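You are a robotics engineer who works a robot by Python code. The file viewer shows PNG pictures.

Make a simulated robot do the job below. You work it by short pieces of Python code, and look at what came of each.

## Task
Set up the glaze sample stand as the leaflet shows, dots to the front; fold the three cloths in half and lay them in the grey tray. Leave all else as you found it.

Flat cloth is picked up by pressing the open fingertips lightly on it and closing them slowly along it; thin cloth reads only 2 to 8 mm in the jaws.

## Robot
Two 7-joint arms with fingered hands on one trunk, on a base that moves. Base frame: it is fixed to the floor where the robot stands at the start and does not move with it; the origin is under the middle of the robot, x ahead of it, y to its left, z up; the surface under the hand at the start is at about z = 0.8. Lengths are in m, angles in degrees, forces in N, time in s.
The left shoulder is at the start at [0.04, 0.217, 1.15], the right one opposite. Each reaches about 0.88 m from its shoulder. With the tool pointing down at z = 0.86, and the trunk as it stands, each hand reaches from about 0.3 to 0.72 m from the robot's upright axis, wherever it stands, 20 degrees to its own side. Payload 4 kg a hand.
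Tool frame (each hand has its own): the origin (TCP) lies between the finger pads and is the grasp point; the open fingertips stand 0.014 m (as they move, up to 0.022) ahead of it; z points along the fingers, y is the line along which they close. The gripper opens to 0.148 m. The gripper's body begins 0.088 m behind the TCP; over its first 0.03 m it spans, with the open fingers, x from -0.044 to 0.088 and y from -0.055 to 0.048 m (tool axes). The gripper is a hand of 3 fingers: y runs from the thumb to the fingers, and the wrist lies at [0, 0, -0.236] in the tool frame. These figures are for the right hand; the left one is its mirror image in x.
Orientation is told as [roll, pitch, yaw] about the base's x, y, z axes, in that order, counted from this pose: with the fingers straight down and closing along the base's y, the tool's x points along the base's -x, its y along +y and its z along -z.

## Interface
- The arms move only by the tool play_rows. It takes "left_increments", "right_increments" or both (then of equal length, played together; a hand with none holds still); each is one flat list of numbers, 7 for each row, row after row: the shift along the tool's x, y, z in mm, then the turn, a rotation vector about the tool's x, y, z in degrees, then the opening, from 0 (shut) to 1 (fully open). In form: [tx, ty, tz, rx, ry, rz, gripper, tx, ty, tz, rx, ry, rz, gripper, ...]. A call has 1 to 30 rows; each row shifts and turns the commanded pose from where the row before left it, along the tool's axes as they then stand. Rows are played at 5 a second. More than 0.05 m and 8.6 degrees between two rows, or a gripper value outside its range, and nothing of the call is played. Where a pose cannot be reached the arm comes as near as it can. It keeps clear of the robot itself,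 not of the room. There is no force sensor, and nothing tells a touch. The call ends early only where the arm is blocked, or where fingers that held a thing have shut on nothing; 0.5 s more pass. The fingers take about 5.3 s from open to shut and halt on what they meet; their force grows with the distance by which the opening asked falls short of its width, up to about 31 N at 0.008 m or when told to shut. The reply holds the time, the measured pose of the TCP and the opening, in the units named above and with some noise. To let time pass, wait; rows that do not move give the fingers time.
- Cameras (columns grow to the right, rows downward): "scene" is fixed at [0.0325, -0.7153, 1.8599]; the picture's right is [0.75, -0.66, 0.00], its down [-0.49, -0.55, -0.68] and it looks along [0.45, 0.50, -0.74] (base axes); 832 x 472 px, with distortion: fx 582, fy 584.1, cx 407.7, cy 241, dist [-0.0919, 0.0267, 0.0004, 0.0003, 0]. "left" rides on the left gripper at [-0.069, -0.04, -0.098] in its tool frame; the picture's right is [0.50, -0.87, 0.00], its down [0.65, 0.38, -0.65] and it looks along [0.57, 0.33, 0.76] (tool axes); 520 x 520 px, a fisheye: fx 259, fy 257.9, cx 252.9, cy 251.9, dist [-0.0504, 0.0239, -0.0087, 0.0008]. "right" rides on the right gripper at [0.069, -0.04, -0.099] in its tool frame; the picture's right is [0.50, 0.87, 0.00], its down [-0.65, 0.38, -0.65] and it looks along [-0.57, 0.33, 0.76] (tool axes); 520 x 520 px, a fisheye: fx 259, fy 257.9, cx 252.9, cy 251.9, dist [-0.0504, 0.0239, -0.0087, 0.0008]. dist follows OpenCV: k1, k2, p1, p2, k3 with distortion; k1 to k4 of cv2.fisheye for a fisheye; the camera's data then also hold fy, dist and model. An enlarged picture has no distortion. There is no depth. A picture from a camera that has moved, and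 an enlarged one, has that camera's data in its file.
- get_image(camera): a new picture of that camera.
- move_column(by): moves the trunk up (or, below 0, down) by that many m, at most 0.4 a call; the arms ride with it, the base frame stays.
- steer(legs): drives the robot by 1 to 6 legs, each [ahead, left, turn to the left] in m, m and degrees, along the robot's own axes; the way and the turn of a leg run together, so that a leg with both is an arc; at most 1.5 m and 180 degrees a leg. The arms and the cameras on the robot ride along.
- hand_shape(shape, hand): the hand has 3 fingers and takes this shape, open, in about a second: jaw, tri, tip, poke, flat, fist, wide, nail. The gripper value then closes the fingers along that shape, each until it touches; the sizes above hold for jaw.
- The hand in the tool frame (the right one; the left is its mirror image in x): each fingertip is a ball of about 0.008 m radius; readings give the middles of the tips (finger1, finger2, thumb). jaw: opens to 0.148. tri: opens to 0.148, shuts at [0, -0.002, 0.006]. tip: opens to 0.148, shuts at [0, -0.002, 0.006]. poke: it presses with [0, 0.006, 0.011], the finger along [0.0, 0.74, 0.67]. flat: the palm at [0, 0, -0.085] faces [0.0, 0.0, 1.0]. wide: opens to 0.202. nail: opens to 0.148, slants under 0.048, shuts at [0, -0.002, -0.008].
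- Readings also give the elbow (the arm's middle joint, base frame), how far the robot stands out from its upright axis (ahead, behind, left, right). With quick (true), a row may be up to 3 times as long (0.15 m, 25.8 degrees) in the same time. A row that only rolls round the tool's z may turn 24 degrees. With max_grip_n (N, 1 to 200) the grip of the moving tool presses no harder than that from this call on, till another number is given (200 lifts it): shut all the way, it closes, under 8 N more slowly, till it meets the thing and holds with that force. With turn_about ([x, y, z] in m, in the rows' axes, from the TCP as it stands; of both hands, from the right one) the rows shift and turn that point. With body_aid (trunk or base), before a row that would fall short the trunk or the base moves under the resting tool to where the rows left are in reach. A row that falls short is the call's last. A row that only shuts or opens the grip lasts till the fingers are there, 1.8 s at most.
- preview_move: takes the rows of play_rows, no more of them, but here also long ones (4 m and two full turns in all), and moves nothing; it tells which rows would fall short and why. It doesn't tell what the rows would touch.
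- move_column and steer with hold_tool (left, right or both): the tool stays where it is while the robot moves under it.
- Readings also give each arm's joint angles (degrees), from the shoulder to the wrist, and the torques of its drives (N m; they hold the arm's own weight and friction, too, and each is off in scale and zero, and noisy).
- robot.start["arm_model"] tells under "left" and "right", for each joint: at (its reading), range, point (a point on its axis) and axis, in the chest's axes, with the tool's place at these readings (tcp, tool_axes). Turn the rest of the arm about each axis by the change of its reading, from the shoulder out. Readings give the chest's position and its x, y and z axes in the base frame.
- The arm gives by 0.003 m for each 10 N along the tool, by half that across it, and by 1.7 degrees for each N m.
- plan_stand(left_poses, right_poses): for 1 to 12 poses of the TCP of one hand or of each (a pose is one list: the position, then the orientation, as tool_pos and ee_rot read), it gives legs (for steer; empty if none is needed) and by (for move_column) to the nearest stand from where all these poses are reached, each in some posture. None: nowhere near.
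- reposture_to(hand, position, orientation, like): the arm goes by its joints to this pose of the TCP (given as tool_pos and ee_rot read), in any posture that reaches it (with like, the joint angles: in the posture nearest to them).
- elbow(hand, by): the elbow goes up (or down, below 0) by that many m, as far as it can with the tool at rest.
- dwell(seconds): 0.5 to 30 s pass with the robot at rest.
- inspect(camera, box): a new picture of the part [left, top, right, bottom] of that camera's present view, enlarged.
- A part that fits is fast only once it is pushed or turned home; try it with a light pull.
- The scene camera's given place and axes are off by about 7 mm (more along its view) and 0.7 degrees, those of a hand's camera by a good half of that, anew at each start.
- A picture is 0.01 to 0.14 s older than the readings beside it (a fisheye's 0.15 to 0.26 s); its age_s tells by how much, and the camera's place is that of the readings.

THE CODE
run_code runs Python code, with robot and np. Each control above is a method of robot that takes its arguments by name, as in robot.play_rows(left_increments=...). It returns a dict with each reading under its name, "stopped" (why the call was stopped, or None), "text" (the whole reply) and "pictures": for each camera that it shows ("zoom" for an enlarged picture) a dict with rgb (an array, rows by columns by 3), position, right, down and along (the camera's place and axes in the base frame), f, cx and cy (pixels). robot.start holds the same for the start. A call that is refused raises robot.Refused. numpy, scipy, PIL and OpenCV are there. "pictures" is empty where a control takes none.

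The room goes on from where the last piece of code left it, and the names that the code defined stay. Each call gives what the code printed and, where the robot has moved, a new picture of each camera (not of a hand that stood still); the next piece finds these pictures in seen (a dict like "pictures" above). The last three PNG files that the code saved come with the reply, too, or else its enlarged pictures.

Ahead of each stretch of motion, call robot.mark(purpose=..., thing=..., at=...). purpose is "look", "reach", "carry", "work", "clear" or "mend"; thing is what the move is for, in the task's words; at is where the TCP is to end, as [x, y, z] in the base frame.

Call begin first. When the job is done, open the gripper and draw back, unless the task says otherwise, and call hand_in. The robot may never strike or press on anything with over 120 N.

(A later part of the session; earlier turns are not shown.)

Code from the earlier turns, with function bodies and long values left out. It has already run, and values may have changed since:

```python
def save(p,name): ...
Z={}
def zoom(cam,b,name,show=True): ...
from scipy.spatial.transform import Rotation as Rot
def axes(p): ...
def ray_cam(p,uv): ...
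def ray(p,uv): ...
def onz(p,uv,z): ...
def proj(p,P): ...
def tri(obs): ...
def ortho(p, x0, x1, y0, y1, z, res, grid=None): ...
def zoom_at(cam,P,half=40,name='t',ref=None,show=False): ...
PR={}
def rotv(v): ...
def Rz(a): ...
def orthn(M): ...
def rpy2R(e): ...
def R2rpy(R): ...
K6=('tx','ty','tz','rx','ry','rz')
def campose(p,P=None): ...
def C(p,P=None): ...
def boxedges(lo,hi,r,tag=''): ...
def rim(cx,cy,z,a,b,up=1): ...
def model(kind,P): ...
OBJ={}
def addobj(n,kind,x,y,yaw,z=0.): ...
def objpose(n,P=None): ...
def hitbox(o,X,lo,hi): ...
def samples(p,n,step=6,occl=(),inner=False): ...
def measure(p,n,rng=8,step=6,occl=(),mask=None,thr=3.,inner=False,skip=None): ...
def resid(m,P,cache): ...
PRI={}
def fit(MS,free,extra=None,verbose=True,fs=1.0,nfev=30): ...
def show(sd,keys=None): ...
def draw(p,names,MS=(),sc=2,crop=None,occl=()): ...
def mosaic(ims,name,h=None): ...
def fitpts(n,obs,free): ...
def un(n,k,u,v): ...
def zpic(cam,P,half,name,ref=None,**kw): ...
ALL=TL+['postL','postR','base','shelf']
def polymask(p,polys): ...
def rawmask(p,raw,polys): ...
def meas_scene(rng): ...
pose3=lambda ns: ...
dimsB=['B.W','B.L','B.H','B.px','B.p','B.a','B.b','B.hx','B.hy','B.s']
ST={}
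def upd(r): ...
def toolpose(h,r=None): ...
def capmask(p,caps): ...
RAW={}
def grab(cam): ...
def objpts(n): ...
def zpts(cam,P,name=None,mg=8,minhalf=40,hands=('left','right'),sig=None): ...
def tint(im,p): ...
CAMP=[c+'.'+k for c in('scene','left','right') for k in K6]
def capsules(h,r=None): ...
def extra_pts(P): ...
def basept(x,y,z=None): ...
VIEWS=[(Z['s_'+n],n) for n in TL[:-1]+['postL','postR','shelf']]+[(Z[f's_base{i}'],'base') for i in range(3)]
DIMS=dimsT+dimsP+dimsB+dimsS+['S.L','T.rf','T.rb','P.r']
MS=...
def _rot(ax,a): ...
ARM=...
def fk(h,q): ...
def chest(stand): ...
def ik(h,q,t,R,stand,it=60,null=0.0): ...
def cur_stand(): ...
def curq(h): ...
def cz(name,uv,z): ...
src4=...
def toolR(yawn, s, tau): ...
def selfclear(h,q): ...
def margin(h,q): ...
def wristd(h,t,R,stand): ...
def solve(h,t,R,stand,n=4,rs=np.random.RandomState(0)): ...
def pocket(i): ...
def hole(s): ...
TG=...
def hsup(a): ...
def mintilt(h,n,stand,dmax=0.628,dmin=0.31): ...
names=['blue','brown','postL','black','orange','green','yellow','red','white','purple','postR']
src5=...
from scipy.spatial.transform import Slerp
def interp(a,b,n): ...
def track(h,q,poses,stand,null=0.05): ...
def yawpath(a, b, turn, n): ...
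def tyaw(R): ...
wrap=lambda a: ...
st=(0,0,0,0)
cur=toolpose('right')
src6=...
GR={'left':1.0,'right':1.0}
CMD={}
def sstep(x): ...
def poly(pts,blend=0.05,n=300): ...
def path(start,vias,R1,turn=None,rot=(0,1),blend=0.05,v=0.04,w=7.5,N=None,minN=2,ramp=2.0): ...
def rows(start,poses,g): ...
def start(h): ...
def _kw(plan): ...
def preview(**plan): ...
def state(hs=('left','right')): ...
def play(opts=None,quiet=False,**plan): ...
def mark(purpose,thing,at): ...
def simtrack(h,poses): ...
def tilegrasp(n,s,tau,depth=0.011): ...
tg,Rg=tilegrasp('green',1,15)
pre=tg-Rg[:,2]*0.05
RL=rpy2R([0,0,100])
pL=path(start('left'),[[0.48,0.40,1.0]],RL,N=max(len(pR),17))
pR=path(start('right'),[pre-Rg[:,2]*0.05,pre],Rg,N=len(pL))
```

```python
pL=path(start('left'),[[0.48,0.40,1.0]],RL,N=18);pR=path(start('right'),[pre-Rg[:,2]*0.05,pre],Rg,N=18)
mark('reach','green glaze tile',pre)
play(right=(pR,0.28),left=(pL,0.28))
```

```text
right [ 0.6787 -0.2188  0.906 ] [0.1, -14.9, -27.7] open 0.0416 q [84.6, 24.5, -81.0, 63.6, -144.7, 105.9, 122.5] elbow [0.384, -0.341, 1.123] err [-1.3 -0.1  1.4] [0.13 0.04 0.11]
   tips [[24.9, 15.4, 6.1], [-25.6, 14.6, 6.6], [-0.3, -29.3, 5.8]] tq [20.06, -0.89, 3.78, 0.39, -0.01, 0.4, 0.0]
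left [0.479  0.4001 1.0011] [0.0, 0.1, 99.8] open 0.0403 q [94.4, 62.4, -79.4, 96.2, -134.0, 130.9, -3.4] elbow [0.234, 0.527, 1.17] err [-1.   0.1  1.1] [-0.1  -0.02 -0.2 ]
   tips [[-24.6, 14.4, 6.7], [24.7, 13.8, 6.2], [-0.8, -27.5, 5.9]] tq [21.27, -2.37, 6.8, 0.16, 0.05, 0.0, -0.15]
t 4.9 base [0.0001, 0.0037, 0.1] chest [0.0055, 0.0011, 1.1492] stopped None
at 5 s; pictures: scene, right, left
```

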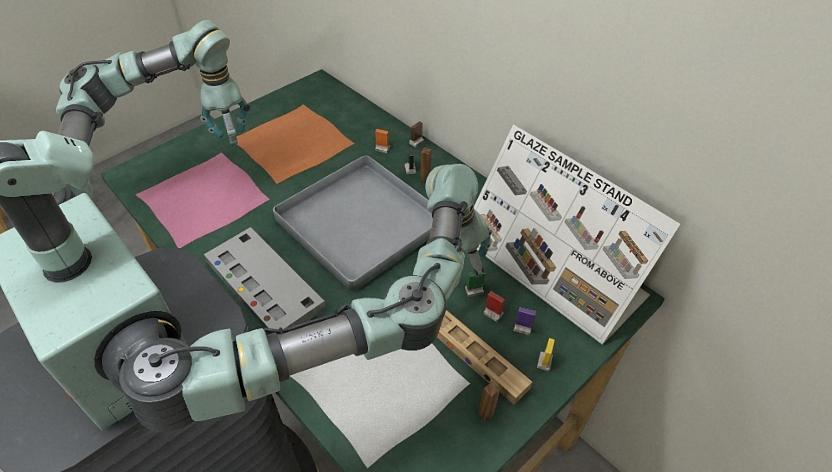

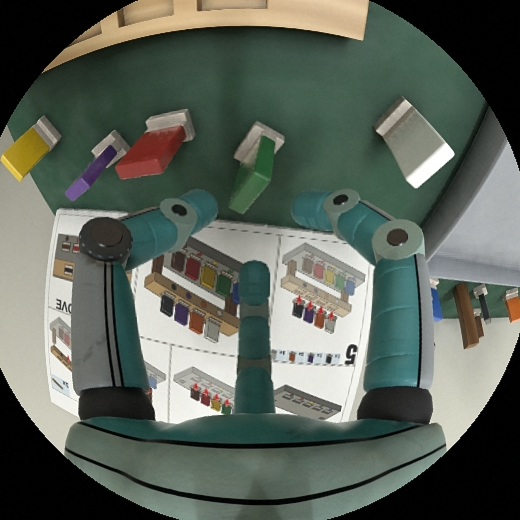

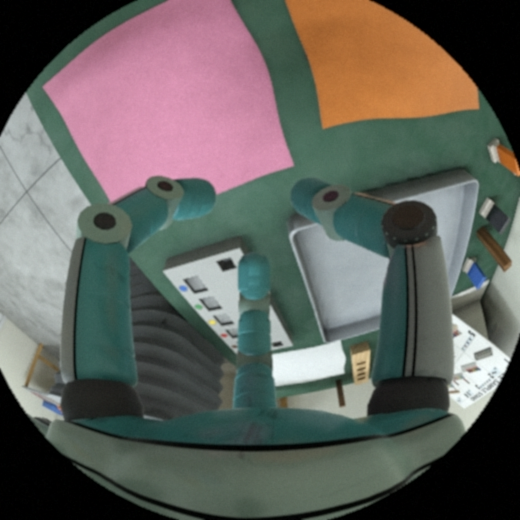

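```python
for c in ('scene','left','right'): grab(c)
tl,Rl=toolpose('left')
p=zpts('scene',[tl+[0,0,0.1],tl-[0,0,0.02]],'sfing');save(p,'m1.png')
def capsules(h,r=None):
    r=r or ST;t,R=toolpose(h,r);out=[]
    for k,tip in enumerate(np.array(r[h+'_fingertips'])):
        d=np.array([np.sign(tip[0])*0.866,0.5,0]) if k<2 else np.array([0,-1.,0])
        rr=np.hypot(tip[0],tip[1]);f=(0.082-rr)/0.053
        kn=d*0.047+[0,0,-0.082];m2=d*(0.071-0.012*f)+[0,0,-0.033+0.002*f];mid=tip*0.6+m2*0.4
        for a,b,ra in [(tip,mid,0.0105),(mid,m2,0.0115),(m2,kn,0.0125)]: out.append((t+R@a,t+R@b,ra))
    out.append((t+R@[0,0,-0.14],t+R@[0,0,-0.15],0.06))
    return out
NV=[]
for n in ['green','red','white','purple','yellow','postL','black']:
    NV.append((zpts('right',objpts(n),sig=2.),n))
t,R=objpose('shelf')
NV.append((zpts('right',t+np.array([[0.026,0.152,0.03],[0.026,0.152,0],[0.026,0.05,0.03],[0.0,0.05,0.03]])@R.T,sig=2),'shelf'))
for n in ['blue','black','postL','orange']:
    NV.append((zpts('left',objpts(n),sig=2.),n))
NV.append((zpts('left',objpts('base'),sig=2),'base'))
for c in('left','right'):
    RAW[c]['mask']=capmask(RAW[c],capsules(c))
mosaic([tint(draw(RAW[c],ALL,sc=1.6),RAW[c]) for c in('left','right')],'m2.png')
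mosaic([tint(draw(p,[n],sc=1),p) for p,n in(NV[0],NV[2],NV[-1])],'m3.png')
```

```text
at 5 s; pictures: m1.png, m2.png, m3.png
```

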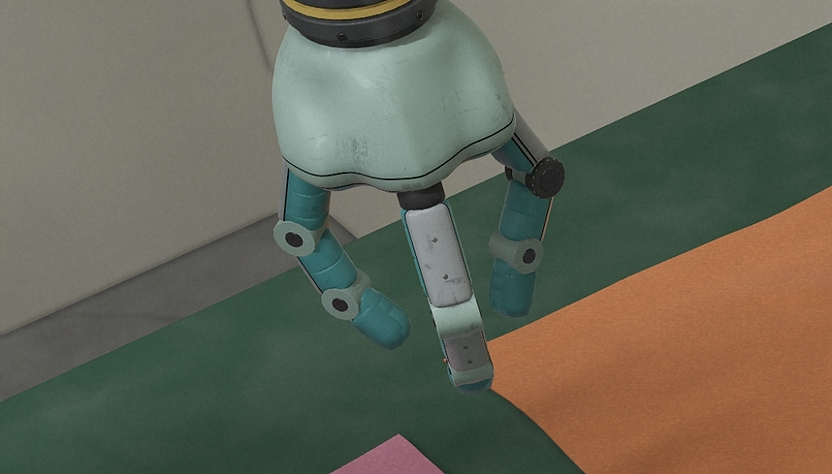

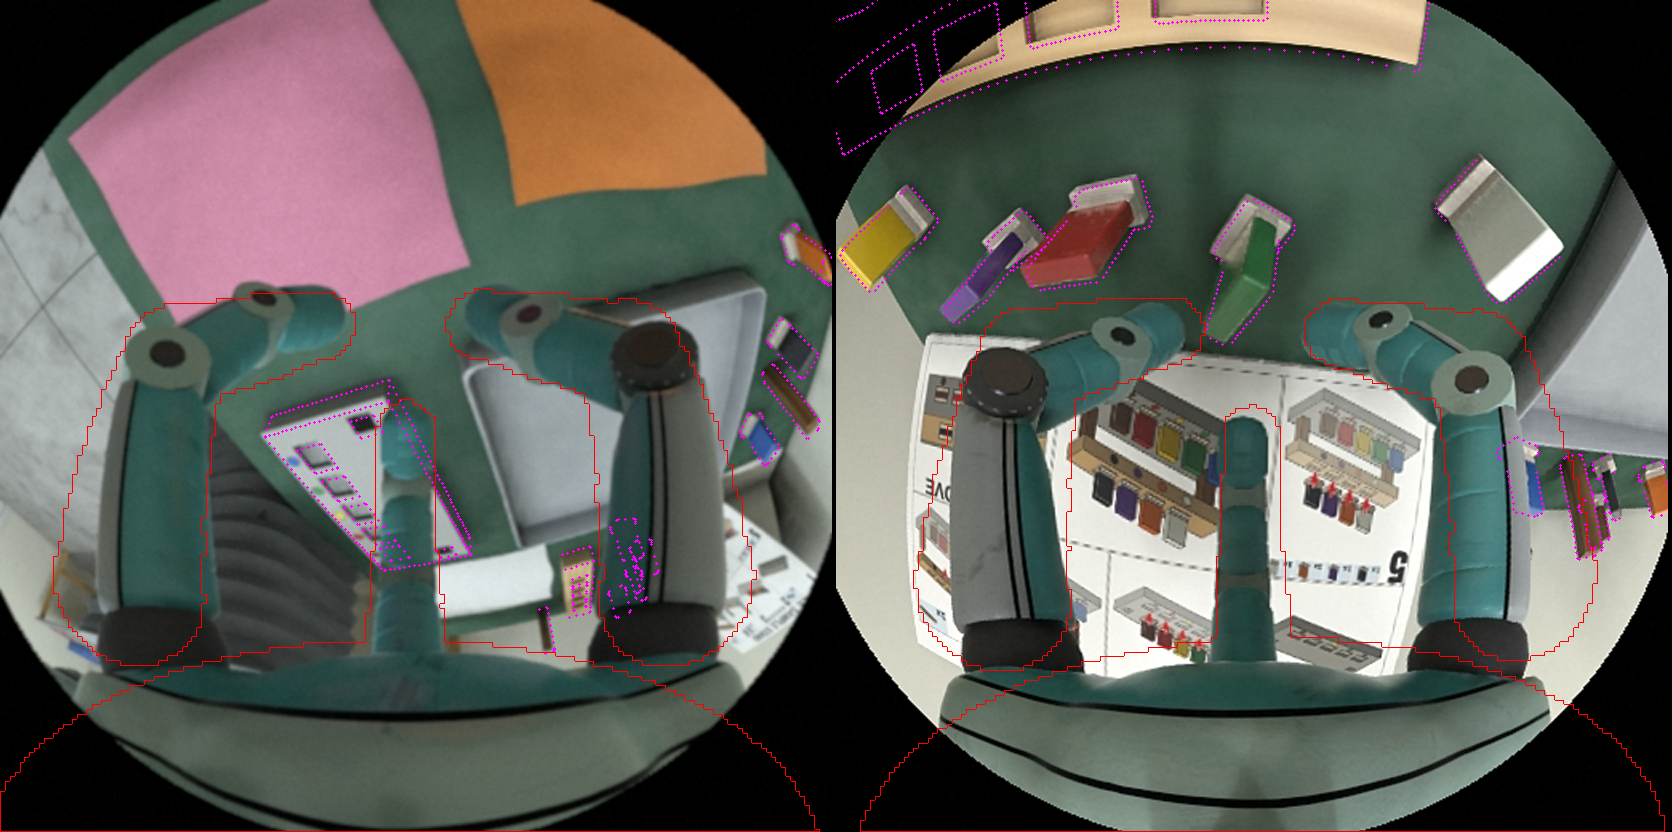

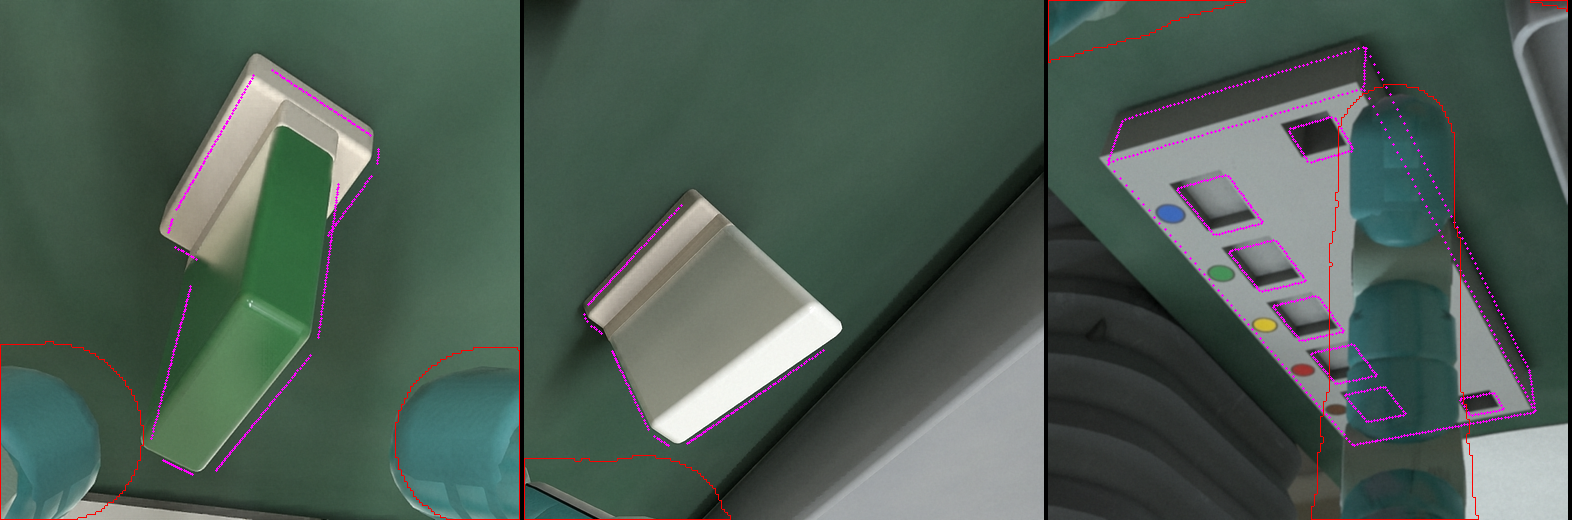

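```python
src7=r'''
GRPS=[]
def newgrp(name,views,st=0.0005,sr=0.12):
    for k in K6:
        PR[name+'.'+k]=0.;PRI[name+'.'+k]=(0,st if k[0]=='t' else np.radians(sr))
    for p,_ in views: p['grp']=name
    if name not in GRPS: GRPS.append(name)
def gk(g): return [g+'.'+k for k in K6]
def lock(views,g,rngs=(22,14,8,4),occl=None,verbose=True):
    keep={k:PRI[k] for k in gk(g)}
    for k in gk(g): PRI[k]=(0,0.004 if k.split('.')[1][0]=='t' else 0.005)
    for r in rngs:
        M=[measure(p,n,r,5,ALL if occl is None else occl) for p,n in views];fit(M,gk(g),fs=r/8,verbose=verbose and r==rngs[-1],nfev=10)
    PRI.update(keep);return [m for m in M if m is not None]
def showg(g): print(g,np.round([PR[k]*1000 for k in gk(g)[:3]],2),np.round(np.degrees([PR[k] for k in gk(g)[3:]]),2))
'''
open('lib7.py','w').write(src7);exec(src7)
newgrp('gR0',[v for v in VIEWS if v[0]['cam']=='right']);newgrp('gL0',[v for v in VIEWS if v[0]['cam']=='left'])
VR=[v for v in NV if v[0]['cam']=='right'];VL=[v for v in NV if v[0]['cam']=='left']
newgrp('gR1',VR);newgrp('gL1',VL)
MR=lock(VR,'gR1');ML=lock(VL,'gL1');showg('gR1');showg('gL1')
def joint(M,objs,dims=True,verbose=False):
    gs=sorted({m['p']['grp'] for m in M if m is not None and m['p'].get('grp')})
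    return fit(M,pose3(objs)+(DIMS if dims else [])+CAMP+['zt']+sum([gk(g) for g in gs],[]),fs=0.7,verbose=verbose)
MS=[m for m in MS if m is not None]
sd=joint(MS+MR+ML,ALL)
M1=[measure(p,n,4,5,ALL) for p,n in NV];M1=[m for m in M1 if m is not None]
sd=joint(MS+M1,ALL,verbose=True);show(sd,pose3(ALL)+DIMS+CAMP+['zt'])
for g in GRPS: showg(g)
```

```text
green@z21:179/0.08 red@z22:179/0.13 white@z23:93/0.12 purple@z24:120/0.16 yellow@z25:82/0.27 postL@z26:53/0.09 black@z27:24/0.12 shelf@z28:132/0.09
blue@z29:59/0.38 black@z30:91/0.37 postL@z31:128/0.38 orange@z32:61/0.18 base@z33:420/0.25
gR1 [ 2.36  0.84 -0.86] [ 0.12 -0.02  0.03]
gL1 [ 0.72 -4.18  0.09] [-0.03 -0.11  0.05]
blue@s_blue:80/0.13 black@s_black:83/0.15 orange@s_orange:76/0.13 brown@s_brown:73/0.11 green@s_green:89/0.13 red@s_red:92/0.10 purple@s_purple:99/0.16 yellow@s_yellow:92/0.09 postL@s_postL:102/0.16 postR@s_postR:111/0.23 shelf@s_shelf:258/0.10 base@s_base0:395/0.09 base@s_base1:556/0.07 base@s_base2:491/0.08 white@r_white:126/0.09 green@r_green:113/0.14 red@r_red:49/0.11 yellow@r_yellow:65/0.08 postR@r_postR:105/0.16 orange@r_orange:61/0.15 black@r_black:66/0.19 shelf@r_sh1:218/0.15 shelf@r_sh2:103/0.14 base@r_b1:225/0.09 base@l_b0:343/0.14 base@l_b1:290/0.11 base@l_b2:171/0.20 green@z21:180/0.09 red@z22:179/0.14 white@z23:92/0.10 purple@z24:120/0.19 yellow@z25:82/0.21 postL@z26:54/0.13 black@z27:24/0.12 shelf@z28:132/0.10 blue@z29:59/0.21 black@z30:91/0.44 postL@z31:126/0.17 orange@z32:61/0.16 base@z33:418/0.21
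blue.x=849.14(0.87) blue.y=26.40(1.03) blue.a=-16.22(0.60) black.x=862.32(0.90) black.y=176.41(1.03) black.a=-33.92(0.46) orange.x=864.14(0.97) orange.y=294.82(1.06) orange.a=28.65(1.09) brown.x=956.15(1.04) brown.y=251.00(1.19) brown.a=-85.47(0.82) green.x=686.54(0.89) green.y=-227.07(0.89) green.a=62.10(0.30) red.x=671.23(0.95) red.y=-298.96(0.89) red.a=9.68(0.37) purple.x=690.22(1.03) purple.y=-367.31(0.93) purple.a=28.45(0.41) yellow.x=659.22(1.12) yellow.y=-452.81(0.93) yellow.a=-62.45(0.38) postL.x=861.49(0.89) postL.y=114.63(1.03) postL.a=25.46(1.04) postR.x=484.50(1.09) postR.y=-448.17(0.83) postR.a=-3.72(1.04) base.x=344.46(0.69) base.y=111.74(0.75) base.a=-0.08(0.10) shelf.x=563.74(0.95) shelf.y=-321.51(0.84) shelf.a=0.57(0.11) white.x=642.32(0.80) white.y=-122.99(0.85) white.a=65.25(0.38) T.fx=25.97(0.15) T.fy=35.90(0.17) T.fh=9.78(0.31) T.t=12.02(0.15) T.w=35.84(0.15) T.H=64.90(0.19) P.s=21.63(0.20) P.h=104.64(0.33) B.W=129.96(0.14) B.L=300.02(0.18) B.H=29.63(0.25) B.px=-30.02(0.10) B.p=52.02(0.08) B.a=27.74(0.14) B.b=37.77(0.18) B.hx=35.02(0.18) B.hy=128.00(0.19) B.s=22.86(0.23) S.W=50.02(0.24) S.H=29.35(0.29) S.px=-0.33(0.16) S.p=52.00(0.11) S.a=28.13(0.22) S.b=38.08(0.22) S.L=299.94(0.18) T.rf=1.32(0.25) T.rb=2.00(0.23) P.r=0.97(0.29) scene.tx=1.72(1.72) scene.ty=2.12(1.91) scene.tz=4.86(1.44) scene.rx=-0.37(0.05) scene.ry=0.58(0.07) scene.rz=0.71(0.07) left.tx=-0.42(1.13) left.ty=6.58(1.34) left.tz=6.01(1.46) left.rx=0.01(0.13) left.ry=-0.10(0.15) left.rz=0.45(0.11) right.tx=-1.21(0.79) right.ty=0.37(1.53) right.tz=2.43(1.31) right.rx=0.01(0.10) right.ry=0.07(0.11) right.rz=-0.17(0.10) zt=801.44(1.84)
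gR0 [-0.18 -0.18  0.15] [-0.05 -0.    0.02]
gL0 [-0.2   0.17 -0.05] [ 0.01  0.   -0.06]
gR1 [ 0.33  0.03 -0.13] [ 0.03 -0.02  0.02]
gL1 [ 0.04 -0.01  0.05] [-0.01 -0.05 -0.  ]
at 5 s; pictures: none, as the robot has not moved
```

```python
MALL=MS+M1
tg,Rg=tilegrasp('green',1,15)
CMD['right']=toolpose('right')
mark('reach','green glaze tile',tg)
pp=path(start('right'),[tg],Rg,v=0.015,ramp=1.5)
play(right=(pp,0.28),quiet=True)
CMD.pop('right');t_,R_=toolpose('right');print('arrive err',(t_-tg)*1000)
play(dict(max_grip_n=12),right=([start('right')],0.0))
```

```text
arrive err [ 0.8613 -0.2838  0.5582]
right [ 0.6896 -0.2231  0.8558] [-0.2, -15.2, -28.1] open 0.0129 q [79.8, 22.3, -80.2, 57.7, -145.6, 99.7, 123.0] elbow [0.385, -0.328, 1.093] err [ 0.   0.1 -0.1] [-0.  -0.   0.1]
   tips [[5.9, 5.9, 3.8], [-7.1, 6.0, 3.6], [0.4, -17.0, 6.6]] tq [20.28, -0.58, 3.55, 0.73, 0.0, 0.28, 0.09]
t 8.3 base [0.0001, 0.0037, 0.1] chest [0.0057, 0.0012, 1.1492] stopped None
at 8 s; pictures: scene, right
```

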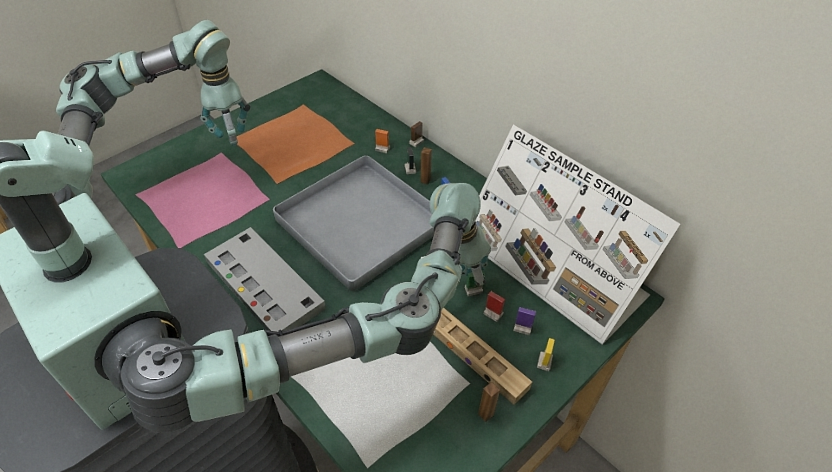

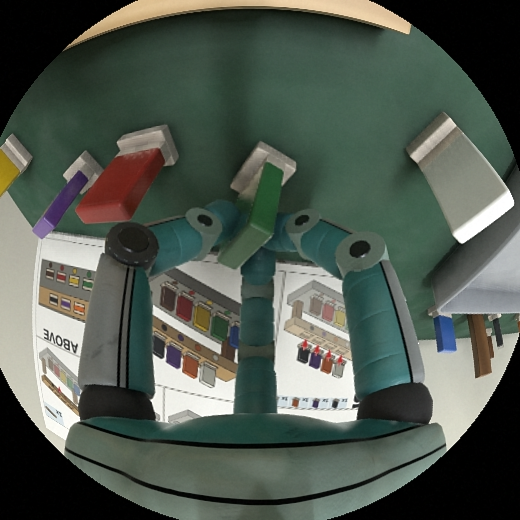

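```python
src8=r'''
def pose6(n): return [n+'.'+k for k in('x','y','z','a','rx','ry')]
def setpose(n,t,R):
    PR[n+'.x'],PR[n+'.y'],PR[n+'.z']=t[0],t[1],t[2]-PR['zt']
    z=R[:,2];ax=np.cross([0,0,1],z);s=np.linalg.norm(ax);rv=ax/max(s,1e-12)*np.arctan2(s,z[2])
    PR[n+'.rx'],PR[n+'.ry']=rv[0],rv[1];Q=rotv(rv).T@R;PR[n+'.a']=np.arctan2(Q[1,0],Q[0,0])
def clone(n,m):
    OBJ[m]=OBJ[n]
    for k in('x','y','z','a','rx','ry'): PR[m+'.'+k]=PR[n+'.'+k]
def inhand(h,n):
    t,R=toolpose(h);to,Ro=objpose(n);return R.T@(to-t),R.T@Ro
def fromhand(h,n,G):
    t,R=toolpose(h);setpose(n,t+R@G[0],R@G[1])
def showp(n,sd=None):
    t,R=objpose(n);s=f"{n}: {np.round(t*1000,2)} yaw {np.degrees(PR[n+'.a']):.2f} tilt {np.degrees(PR[n+'.rx']):.2f} {np.degrees(PR[n+'.ry']):.2f}"
    if sd: s+=' sd '+' '.join(f"{sd.get(k,0)*(1000 if i<3 else 57.3):.2f}" for i,k in enumerate(pose6(n)))
    print(s)
def fitobj(n,pics,rngs=(16,10,6,3),occl=(),keys=None,inner=False,st=0.004,sr=4):
    keys=keys or pose6(n)
    for k in keys: PRI[k]=(PR[k],st if k.split('.')[1] in('x','y','z') else np.radians(sr))
    for r in rngs:
        M=[measure(p,n,r if p['cam']!='scene' else max(3,r//2),4,occl,inner=inner) for p in pics];sd=fit(M,keys,fs=max(0.6,r/8),verbose=r==rngs[-1],nfev=10)
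    for k in keys: PRI.pop(k)
    return [m for m in M if m is not None],sd
'''
open('lib8.py','w').write(src8);exec(src8)
for c in ('scene','right'): grab(c)
NV=[(zpts('right',objpts(n),sig=2.),n) for n in ['red','white','purple']]
pg=zpts('right',objpts('green'),sig=2.)
newgrp('gR2',NV+[(pg,'green')]);M2=lock(NV,'gR2',(10,6,3));showg('gR2')
showp('green');clone('green','g1')
pg['mask']=None
Mg,sd=fitobj('g1',[pg]);showp('g1',sd)
ps=zpts('scene',objpts('green'))
mosaic([draw(pg,['g1'],Mg,1.5),draw(ps,['g1'],sc=2,crop=60)],'m1.png')
```

```text
red@z36:131/0.27 white@z37:109/0.08 purple@z38:96/0.27
gR2 [-0.06 -0.36  0.09] [-0.01 -0.01 -0.03]
green: [ 686.54 -227.07  801.44] yaw 62.10 tilt 0.00 0.00
g1@z39:233/0.11
g1: [ 687.36 -224.5   802.16] yaw 62.10 tilt 2.70 -1.92 sd 0.33 0.14 0.50 0.37 0.22 0.60
at 8 s; pictures: m1.png
```

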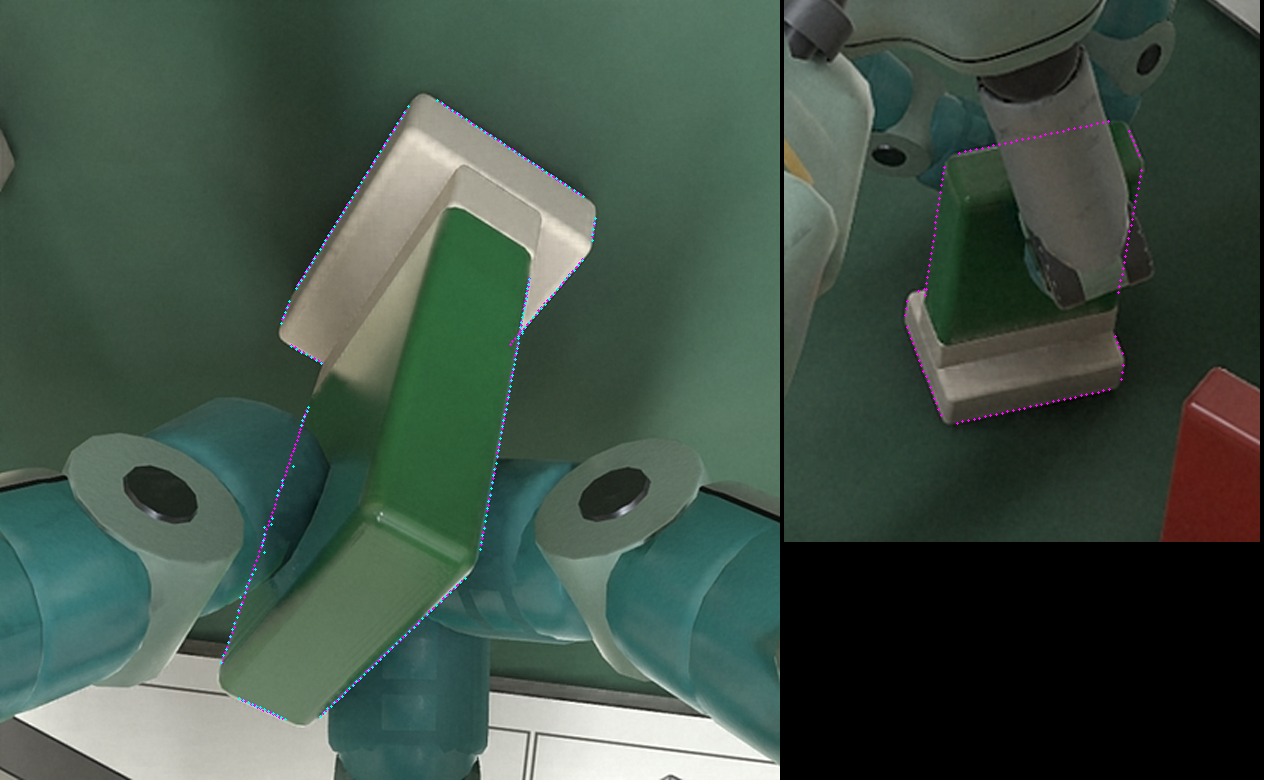

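```python
MALL+=M2
def tool_for(G,to,Ro):
    R=Ro@G[1].T;return to-R@G[0],R
G=inhand('right','g1');print(G[0]*1000)
to=pocket(1)+[0,0,0.012];Ro=Rz(PR['base.a']+np.pi)
t1,R1=tool_for(G,to,Ro);t0,Ra=start('right')
pp=path(start('right'),[t0+[-0.01,0,0.105],t1+[0,0,0.07],t1],R1,turn=wrap(tyaw(R1)-tyaw(Ra)),rot=(0.08,0.92),blend=0.06,v=0.04)
print(len(pp),t1,R2rpy(R1));simtrack('right',pp)
r=preview(right=(pp,0.0))
```

```text
[15.3322 -2.1064 51.4287]
22 [0.3092 0.1655 0.8965] [ -3.5938 -14.7528  90.5954]
sim right: margin 17 selfclear 0.027 err 0.0000 q [  97.   -6. -101.  113. -121.   78.  100.]
preview 22 rows: every row is in reach
right fingertips at the last pose, as now bent (base frame): [[0.302, 0.159, 0.891], [0.302, 0.172, 0.895], [0.325, 0.166, 0.892]]
at 8 s; pictures: scene
```

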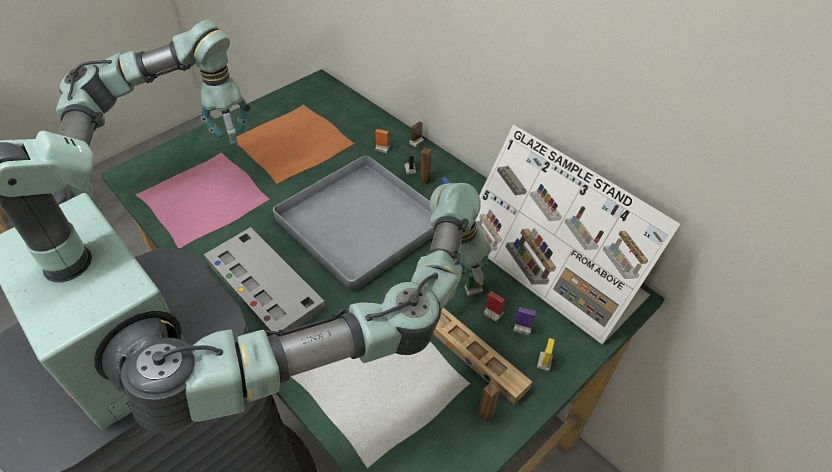

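```python
mark('carry','green glaze tile',t1)
play(right=(pp,0.0))
for c in ('scene','right','left'): grab(c)
fromhand('right','g1',G)
pb=zpts('right',np.r_[objpts('g1'),[pocket(1)+[sx*0.02,sy*0.03,0] for sx in(-1,1) for sy in(-1,1)]],sig=2.)
pw=zpts('right',[pocket(3),pocket(0),basept(0.065,0.15),basept(0.065,0.0),basept(-0.065,0.15)],sig=2.)
ps=zpts('scene',objpts('g1'));pl_=zpts('left',objpts('g1'),sig=2)
mosaic([tint(draw(pb,['g1','base'],sc=1.5,occl=['g1']),pb),tint(draw(pw,['g1','base'],sc=1.5,occl=['g1']),pw)],'m1.png')
mosaic([draw(ps,['g1','base'],sc=1,occl=['g1']),draw(pl_,['g1','base'],sc=1,occl=['g1'])],'m2.png')
```

```text
right [0.3068 0.1638 0.8967] [-3.6, -14.9, 91.0] open 0.0133 q [84.5, -4.9, -90.0, 114.9, -135.2, 97.7, 89.9] elbow [0.4, -0.156, 1.116] err [-2.4 -1.7  0.2] [ 0.15 -0.    0.4 ]
   tips [[7.4, 5.1, 4.1], [-7.0, 5.1, 4.1], [0.6, -18.2, 5.8]] tq [13.38, -1.78, 5.47, -0.25, -0.18, 0.21, 0.13]
t 13.2 base [0.0001, 0.0037, 0.1] chest [0.0049, 0.0026, 1.1492] stopped None
at 13 s; pictures: scene, right, m1.png, m2.png
```

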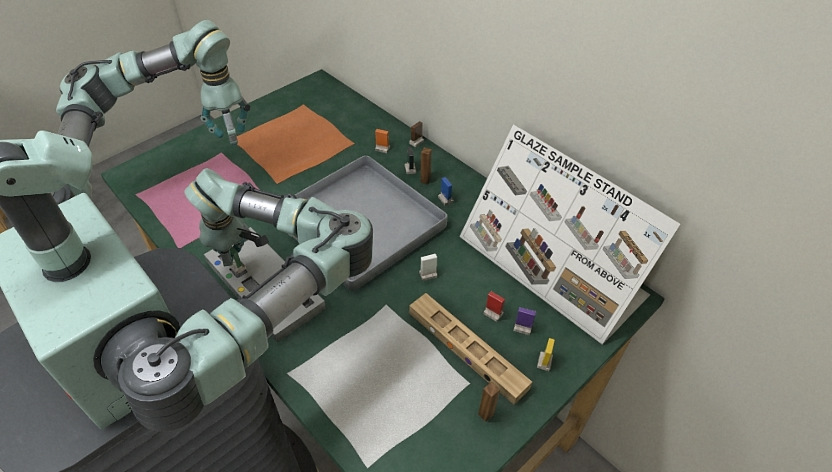

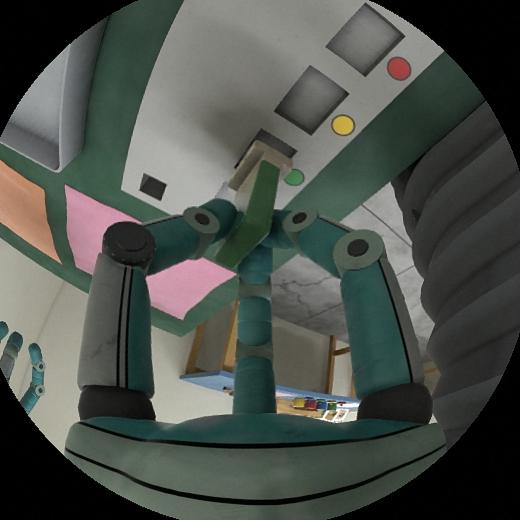

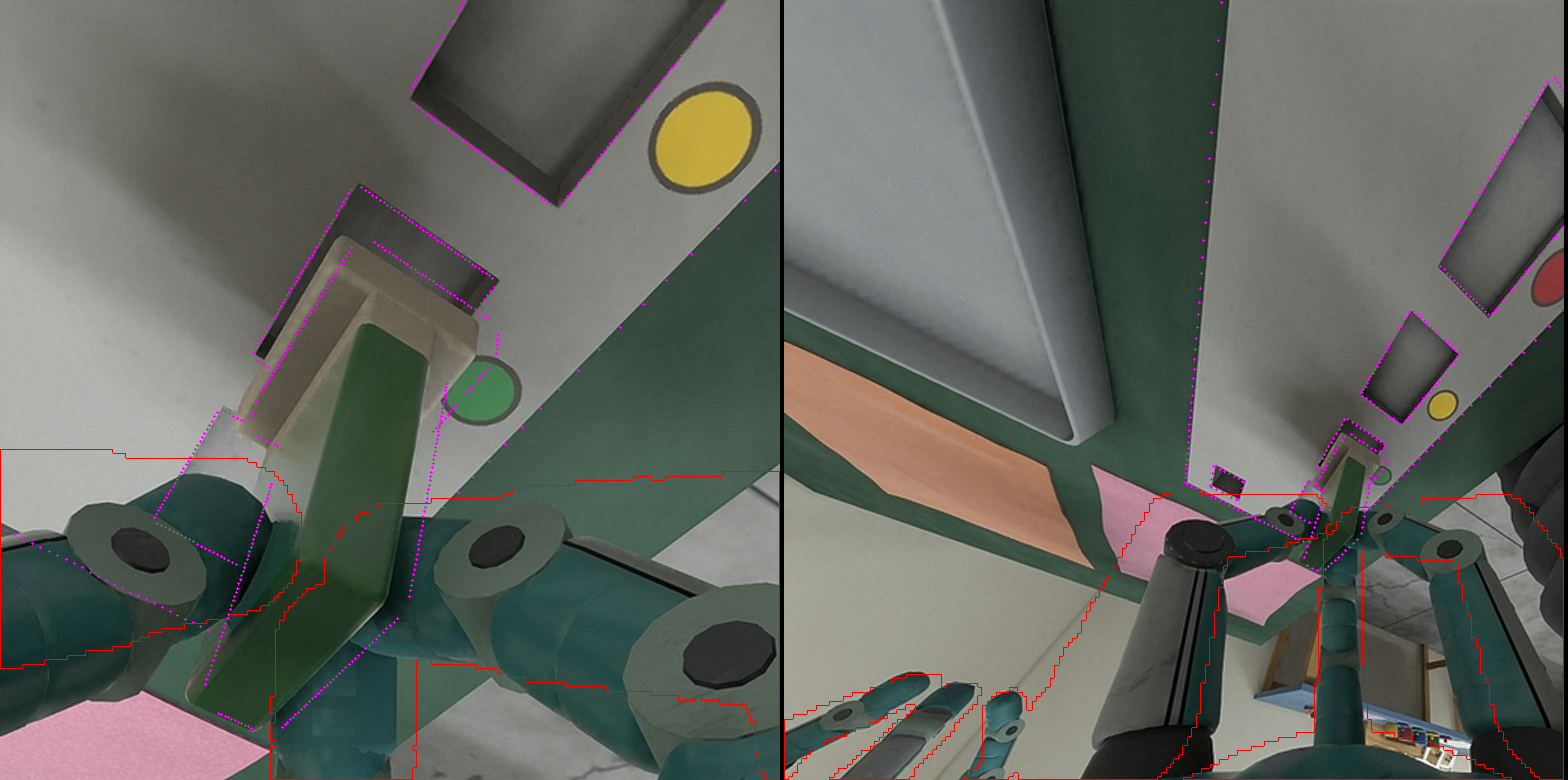

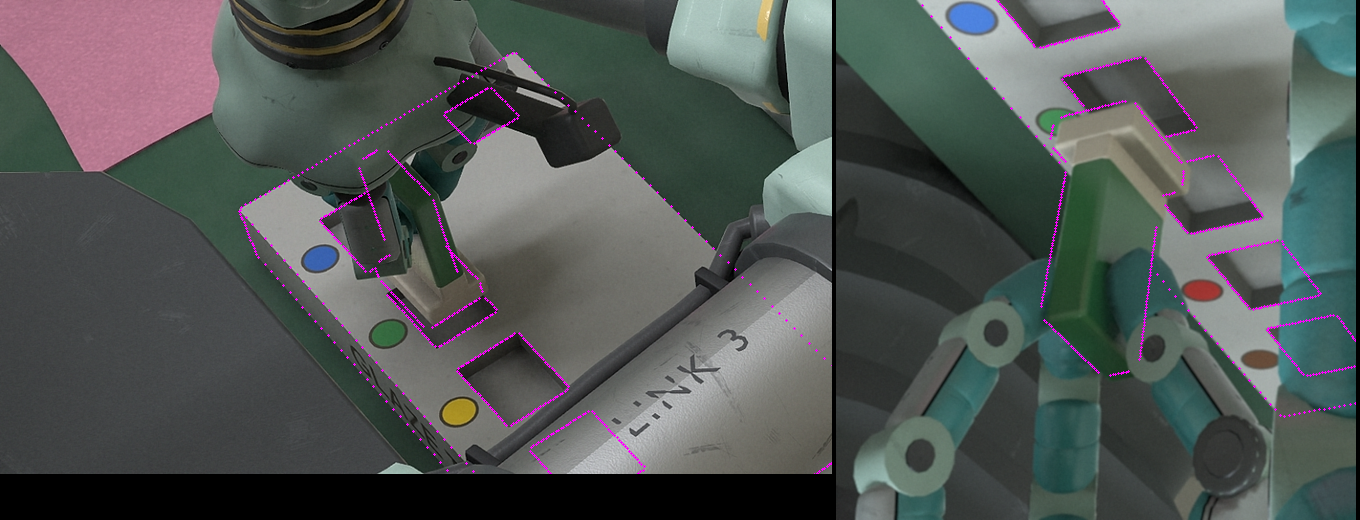

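```python
pw2=zpts('right',[pocket(3)+[0.02,-0.02,0],pocket(3)+[-0.035,-0.02,0],pocket(2)+[0.02,0.02,0],pocket(2)+[-0.035,0.02,0]],sig=2.)
pw3=zpts('right',[hole(1)+[0.03,0.02,0],hole(1)+[0.03,-0.06,0],hole(1)+[-0.03,0.02,0]],sig=2.)
VRb=[(pb,'base'),(pw2,'base'),(pw3,'base')];VLb=[(pl_,'base')]
newgrp('gR3',VRb);newgrp('gL3',VLb)
Mb=lock(VRb,'gR3',(8,5,3),occl=['g1'])+lock(VLb,'gL3',(8,5,3),occl=['g1']);showg('gR3');showg('gL3')
MALL+=Mb
sd=joint(MALL,ALL);show(sd,pose3(['base'])+CAMP+['zt']+dimsB)
for g in GRPS: showg(g)
pb['mask']=None;ps['mask']=None;pl_['mask']=None
showp('g1');Mg,sd=fitobj('g1',[pb,pl_,ps],rngs=(20,14,10,6,3,3));showp('g1',sd)
print('pocket',pocket(1)*1000)
mosaic([draw(pb,['g1'],Mg,2,30),draw(pl_,['g1'],Mg,2,30),draw(ps,['g1'],Mg,3,30)],'m1.png')
```

```text
base@z44:155/0.16 base@z48:242/0.12 base@z49:72/0.20
base@z47:146/0.15
gR3 [ 0.71 -0.33  2.39] [-0.13  0.04 -0.02]
gL3 [-0.09 -0.6  -0.32] [-0.01 -0.02 -0.02]
base.x=344.22(0.40) base.y=111.98(0.38) base.a=-0.08(0.08) scene.tx=1.26(1.42) scene.ty=1.72(1.66) scene.tz=4.80(1.32) scene.rx=-0.40(0.05) scene.ry=0.59(0.07) scene.rz=0.70(0.06) left.tx=-0.71(0.97) left.ty=6.45(1.26) left.tz=6.52(1.29) left.rx=0.01(0.11) left.ry=-0.08(0.13) left.rz=0.48(0.10) right.tx=-1.31(0.47) right.ty=0.50(1.26) right.tz=2.06(1.08) right.rx=0.03(0.09) right.ry=0.05(0.09) right.rz=-0.16(0.08) zt=801.22(1.64) B.W=129.97(0.13) B.L=300.04(0.18) B.H=29.45(0.24) B.px=-30.01(0.09) B.p=51.99(0.07) B.a=27.74(0.11) B.b=37.73(0.15) B.hx=35.04(0.16) B.hy=127.96(0.17) B.s=22.86(0.20)
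gR0 [-0.2   0.02 -0.22] [-0.03  0.01  0.04]
gL0 [-0.27  0.16 -0.08] [ 0.02  0.02 -0.05]
gR1 [ 0.38  0.11 -0.51] [ 0.05 -0.01  0.05]
gL1 [0.   0.09 0.08] [ 0.   -0.05 -0.01]
gR2 [-0.   -0.17 -0.29] [-0.02  0.01 -0.02]
gR3 [ 0.08 -0.16  1.06] [ 0.03  0.01 -0.04]
gL3 [-0.   -0.04 -0.01] [ 0.   -0.01 -0.  ]
g1: [312.16 162.24 843.07] yaw -179.68 tilt 0.15 -0.00
g1@z44:179/0.56 g1@z47:135/0.85 g1@z46:69/1.42
g1@z44:179/0.46 g1@z47:136/0.91 g1@z46:69/1.45
g1: [314.84 163.58 844.53] yaw -179.42 tilt 0.62 -0.22 sd 0.14 0.24 0.20 0.35 0.42 0.19
pocket [314.2851 164.0157 830.6699]
at 13 s; pictures: m1.png
```

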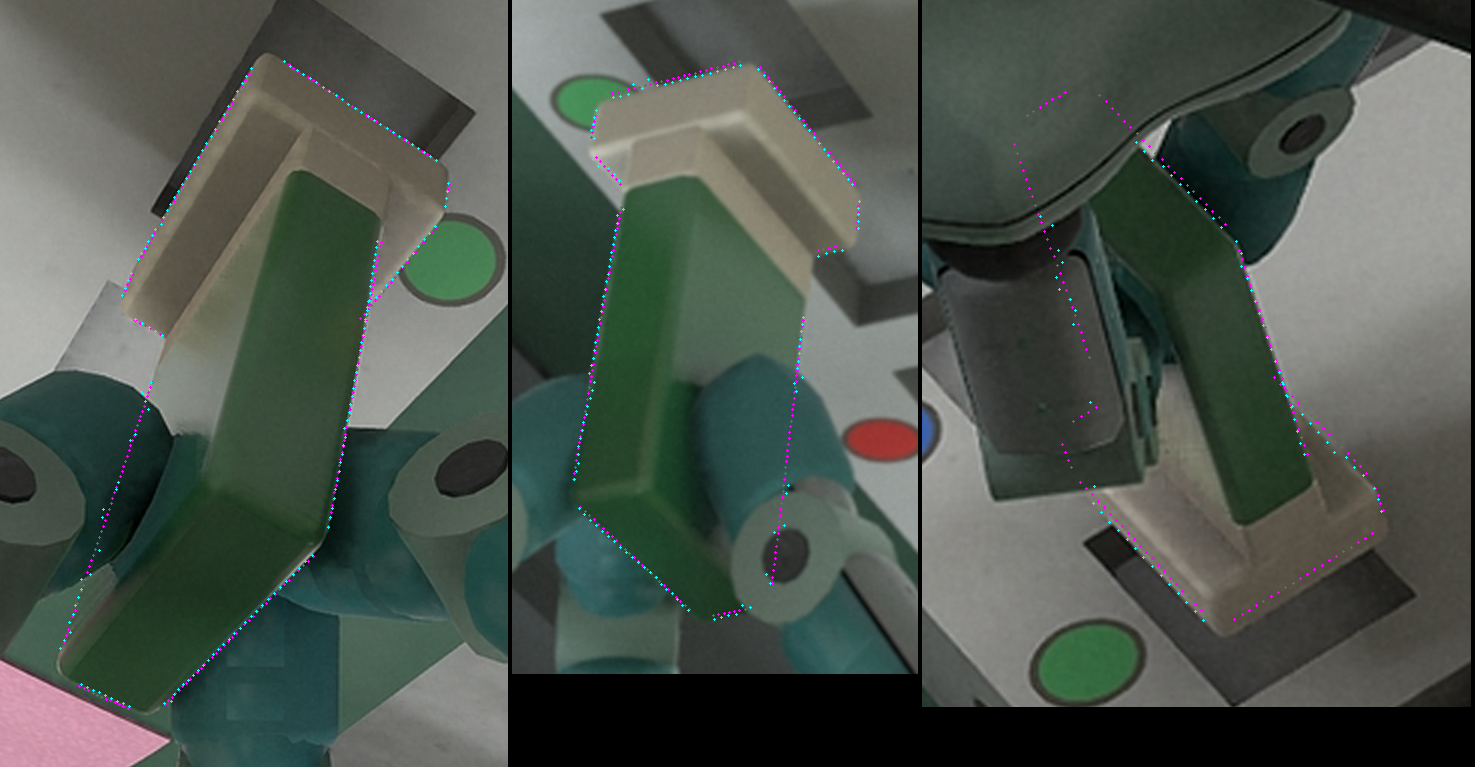

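```python
for c in ('scene','right','left'): grab(c)
pb2=zpts('right',objpts('g1'),sig=2.);ps2=zpts('scene',objpts('g1'));pl2=zpts('left',objpts('g1'),sig=2)
pb2['grp']='gR3';pl2['grp']='gL3'
print(pb['position'],pb2['position'],pl_['position'],pl2['position'])
for p in(pb,pb2,pl_,pl2,ps,ps2):
    p['mask']=None
    clone('g1','g2');M_,sd=fitobj('g2',[p],rngs=(14,10,6,3,3));showp('g2',sd)
Mb_=[measure(ps2,'base',3,5,['g1'])];print(np.median(np.abs(resid(Mb_[0],PR,{}))))
mosaic([draw(ps2,['g2','base'],M_+Mb_,2,None,['g2'])],'m1.png')
```

```text
[0.3417 0.0729 0.978 ] [0.3417 0.0729 0.978 ] [0.5078 0.4746 1.0993] [0.5078 0.4746 1.0993]
g2@z44:179/0.16
g2@z44:178/0.14
g2: [314.96 163.77 844.16] yaw -179.40 tilt 0.71 -0.40 sd 0.18 0.41 0.66 0.49 0.75 0.30
g2@z53:221/0.13
g2@z53:221/0.14
g2: [314.91 163.73 844.23] yaw -179.38 tilt 0.74 -0.36 sd 0.14 0.32 0.52 0.39 0.61 0.24
g2@z47:134/0.48
g2@z47:135/0.51
g2: [314.68 163.37 845.1 ] yaw -178.80 tilt 0.19 0.21 sd 0.92 1.52 1.29 0.79 0.92 0.61
g2@z55:131/0.42
g2@z55:131/0.44
g2: [314.52 163.35 844.97] yaw -178.68 tilt 0.06 0.29 sd 0.93 1.55 1.31 0.82 0.91 0.62
g2@z46:87/0.12
g2@z46:87/0.13
g2: [314.5  162.68 843.16] yaw -179.61 tilt 0.24 -0.08 sd 0.79 2.43 2.85 0.66 1.06 0.29
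g2@z54:87/0.17
g2@z54:88/0.17
g2: [314.49 162.46 843.36] yaw -179.13 tilt 0.02 -0.14 sd 0.79 2.41 2.86 0.71 1.03 0.29
0.1490216746733673
at 13 s; pictures: m1.png
```

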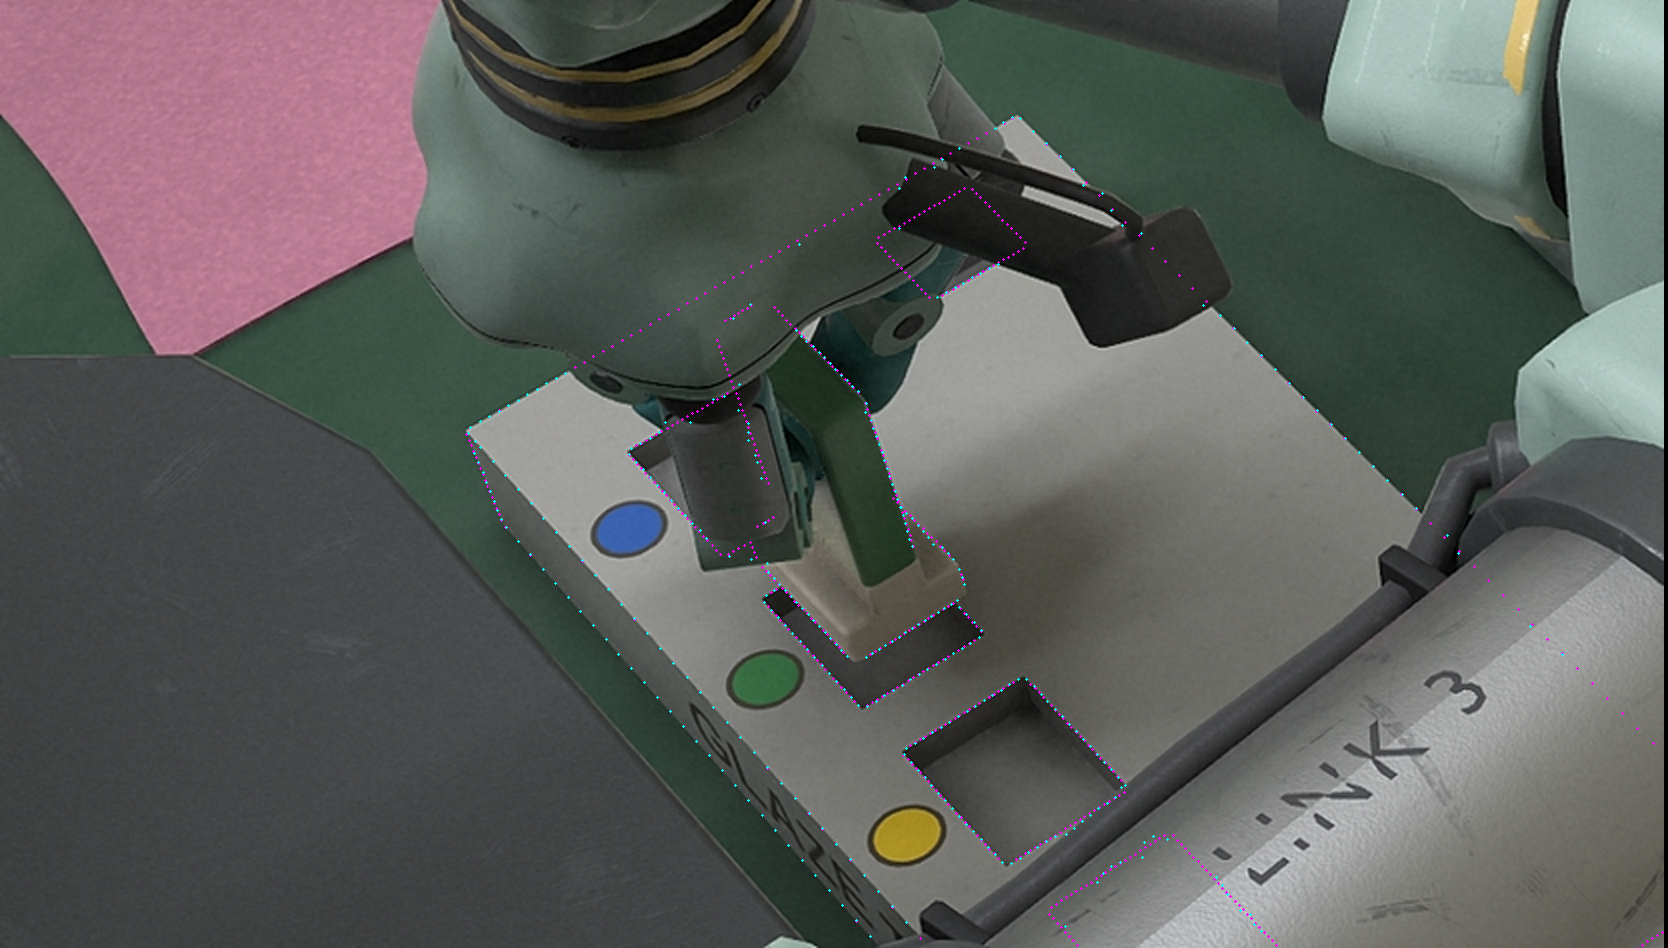

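```python
upd(robot.dwell(seconds=0.5));state(['right'])
for c in ('scene','right','left'): grab(c)
pb=zpts('right',np.r_[objpts('g1'),[pocket(1)+[sx*0.02,sy*0.03,0] for sx in(-1,1) for sy in(-1,1)]],sig=2.)
pw2=zpts('right',[pocket(3)+[0.02,-0.02,0],pocket(3)+[-0.035,-0.02,0],pocket(2)+[0.02,0.02,0],pocket(2)+[-0.035,0.02,0]],sig=2.)
pw3=zpts('right',[hole(1)+[0.03,0.02,0],hole(1)+[0.03,-0.06,0],hole(1)+[-0.03,0.02,0]],sig=2.)
ps=zpts('scene',objpts('g1'));pl_=zpts('left',objpts('g1'),sig=2)
VRb=[(pb,'base'),(pw2,'base'),(pw3,'base')];VLb=[(pl_,'base')]
MALL=[m for m in MALL if m['p'].get('grp') not in('gR3','gL3')]
newgrp('gR3',VRb);newgrp('gL3',VLb)
Mb=lock(VRb,'gR3',(8,5,3),occl=['g1'])+lock(VLb,'gL3',(8,5,3),occl=['g1']);showg('gR3');showg('gL3')
for p in(pb,pl_,ps):
    p['mask']=None
    clone('g1','g2');M_,sd=fitobj('g2',[p],rngs=(14,10,6,3));showp('g2',sd)
Mg,sd=fitobj('g1',[pb,pl_,ps],rngs=(14,10,6,3));showp('g1',sd)
print('pocket',pocket(1)*1000)
```

```text
right [0.3068 0.1636 0.8967] [-3.6, -14.9, 91.0] open 0.0133 q [84.5, -4.8, -90.0, 115.0, -135.2, 97.7, 89.9] elbow [0.4, -0.156, 1.116] err [-2.4 -1.9  0.2] [ 0.15 -0.    0.4 ]
   tips [[7.4, 5.1, 4.1], [-7.0, 5.1, 4.1], [0.6, -18.2, 5.8]] tq [14.07, -1.56, 5.67, -0.03, -0.08, 0.2, 0.09]
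t 13.7 base [0.0001, 0.0037, 0.1] chest [0.0049, 0.0026, 1.1492] stopped None
base@z59:152/0.14 base@z60:242/0.08 base@z61:65/0.17
base@z63:150/0.13
gR3 [-0.12 -0.18 -0.74] [-0.08  0.03 -0.02]
gL3 [-0.07  0.05  0.05] [-0.02 -0.   -0.02]
g2@z59:176/0.11
g2: [314.65 163.24 842.3 ] yaw -179.37 tilt 0.63 -0.33 sd 0.18 0.41 0.66 0.50 0.75 0.30
g2@z63:131/0.43
g2: [314.58 163.36 842.7 ] yaw -178.61 tilt -0.03 0.45 sd 0.94 1.56 1.33 0.85 0.90 0.61
g2@z62:87/0.15
g2: [314.37 162.22 843.3 ] yaw -179.15 tilt 0.04 -0.15 sd 0.79 2.41 2.86 0.69 1.02 0.29
g1@z59:176/0.19 g1@z63:132/0.59 g1@z62:86/0.21
g1: [314.61 163.18 842.37] yaw -179.21 tilt 0.64 -0.23 sd 0.11 0.20 0.14 0.33 0.39 0.16
pocket [314.2851 164.0157 830.6699]
at 14 s; pictures: scene, 146_zoom.png, 147_zoom.png, 148_zoom.png
```

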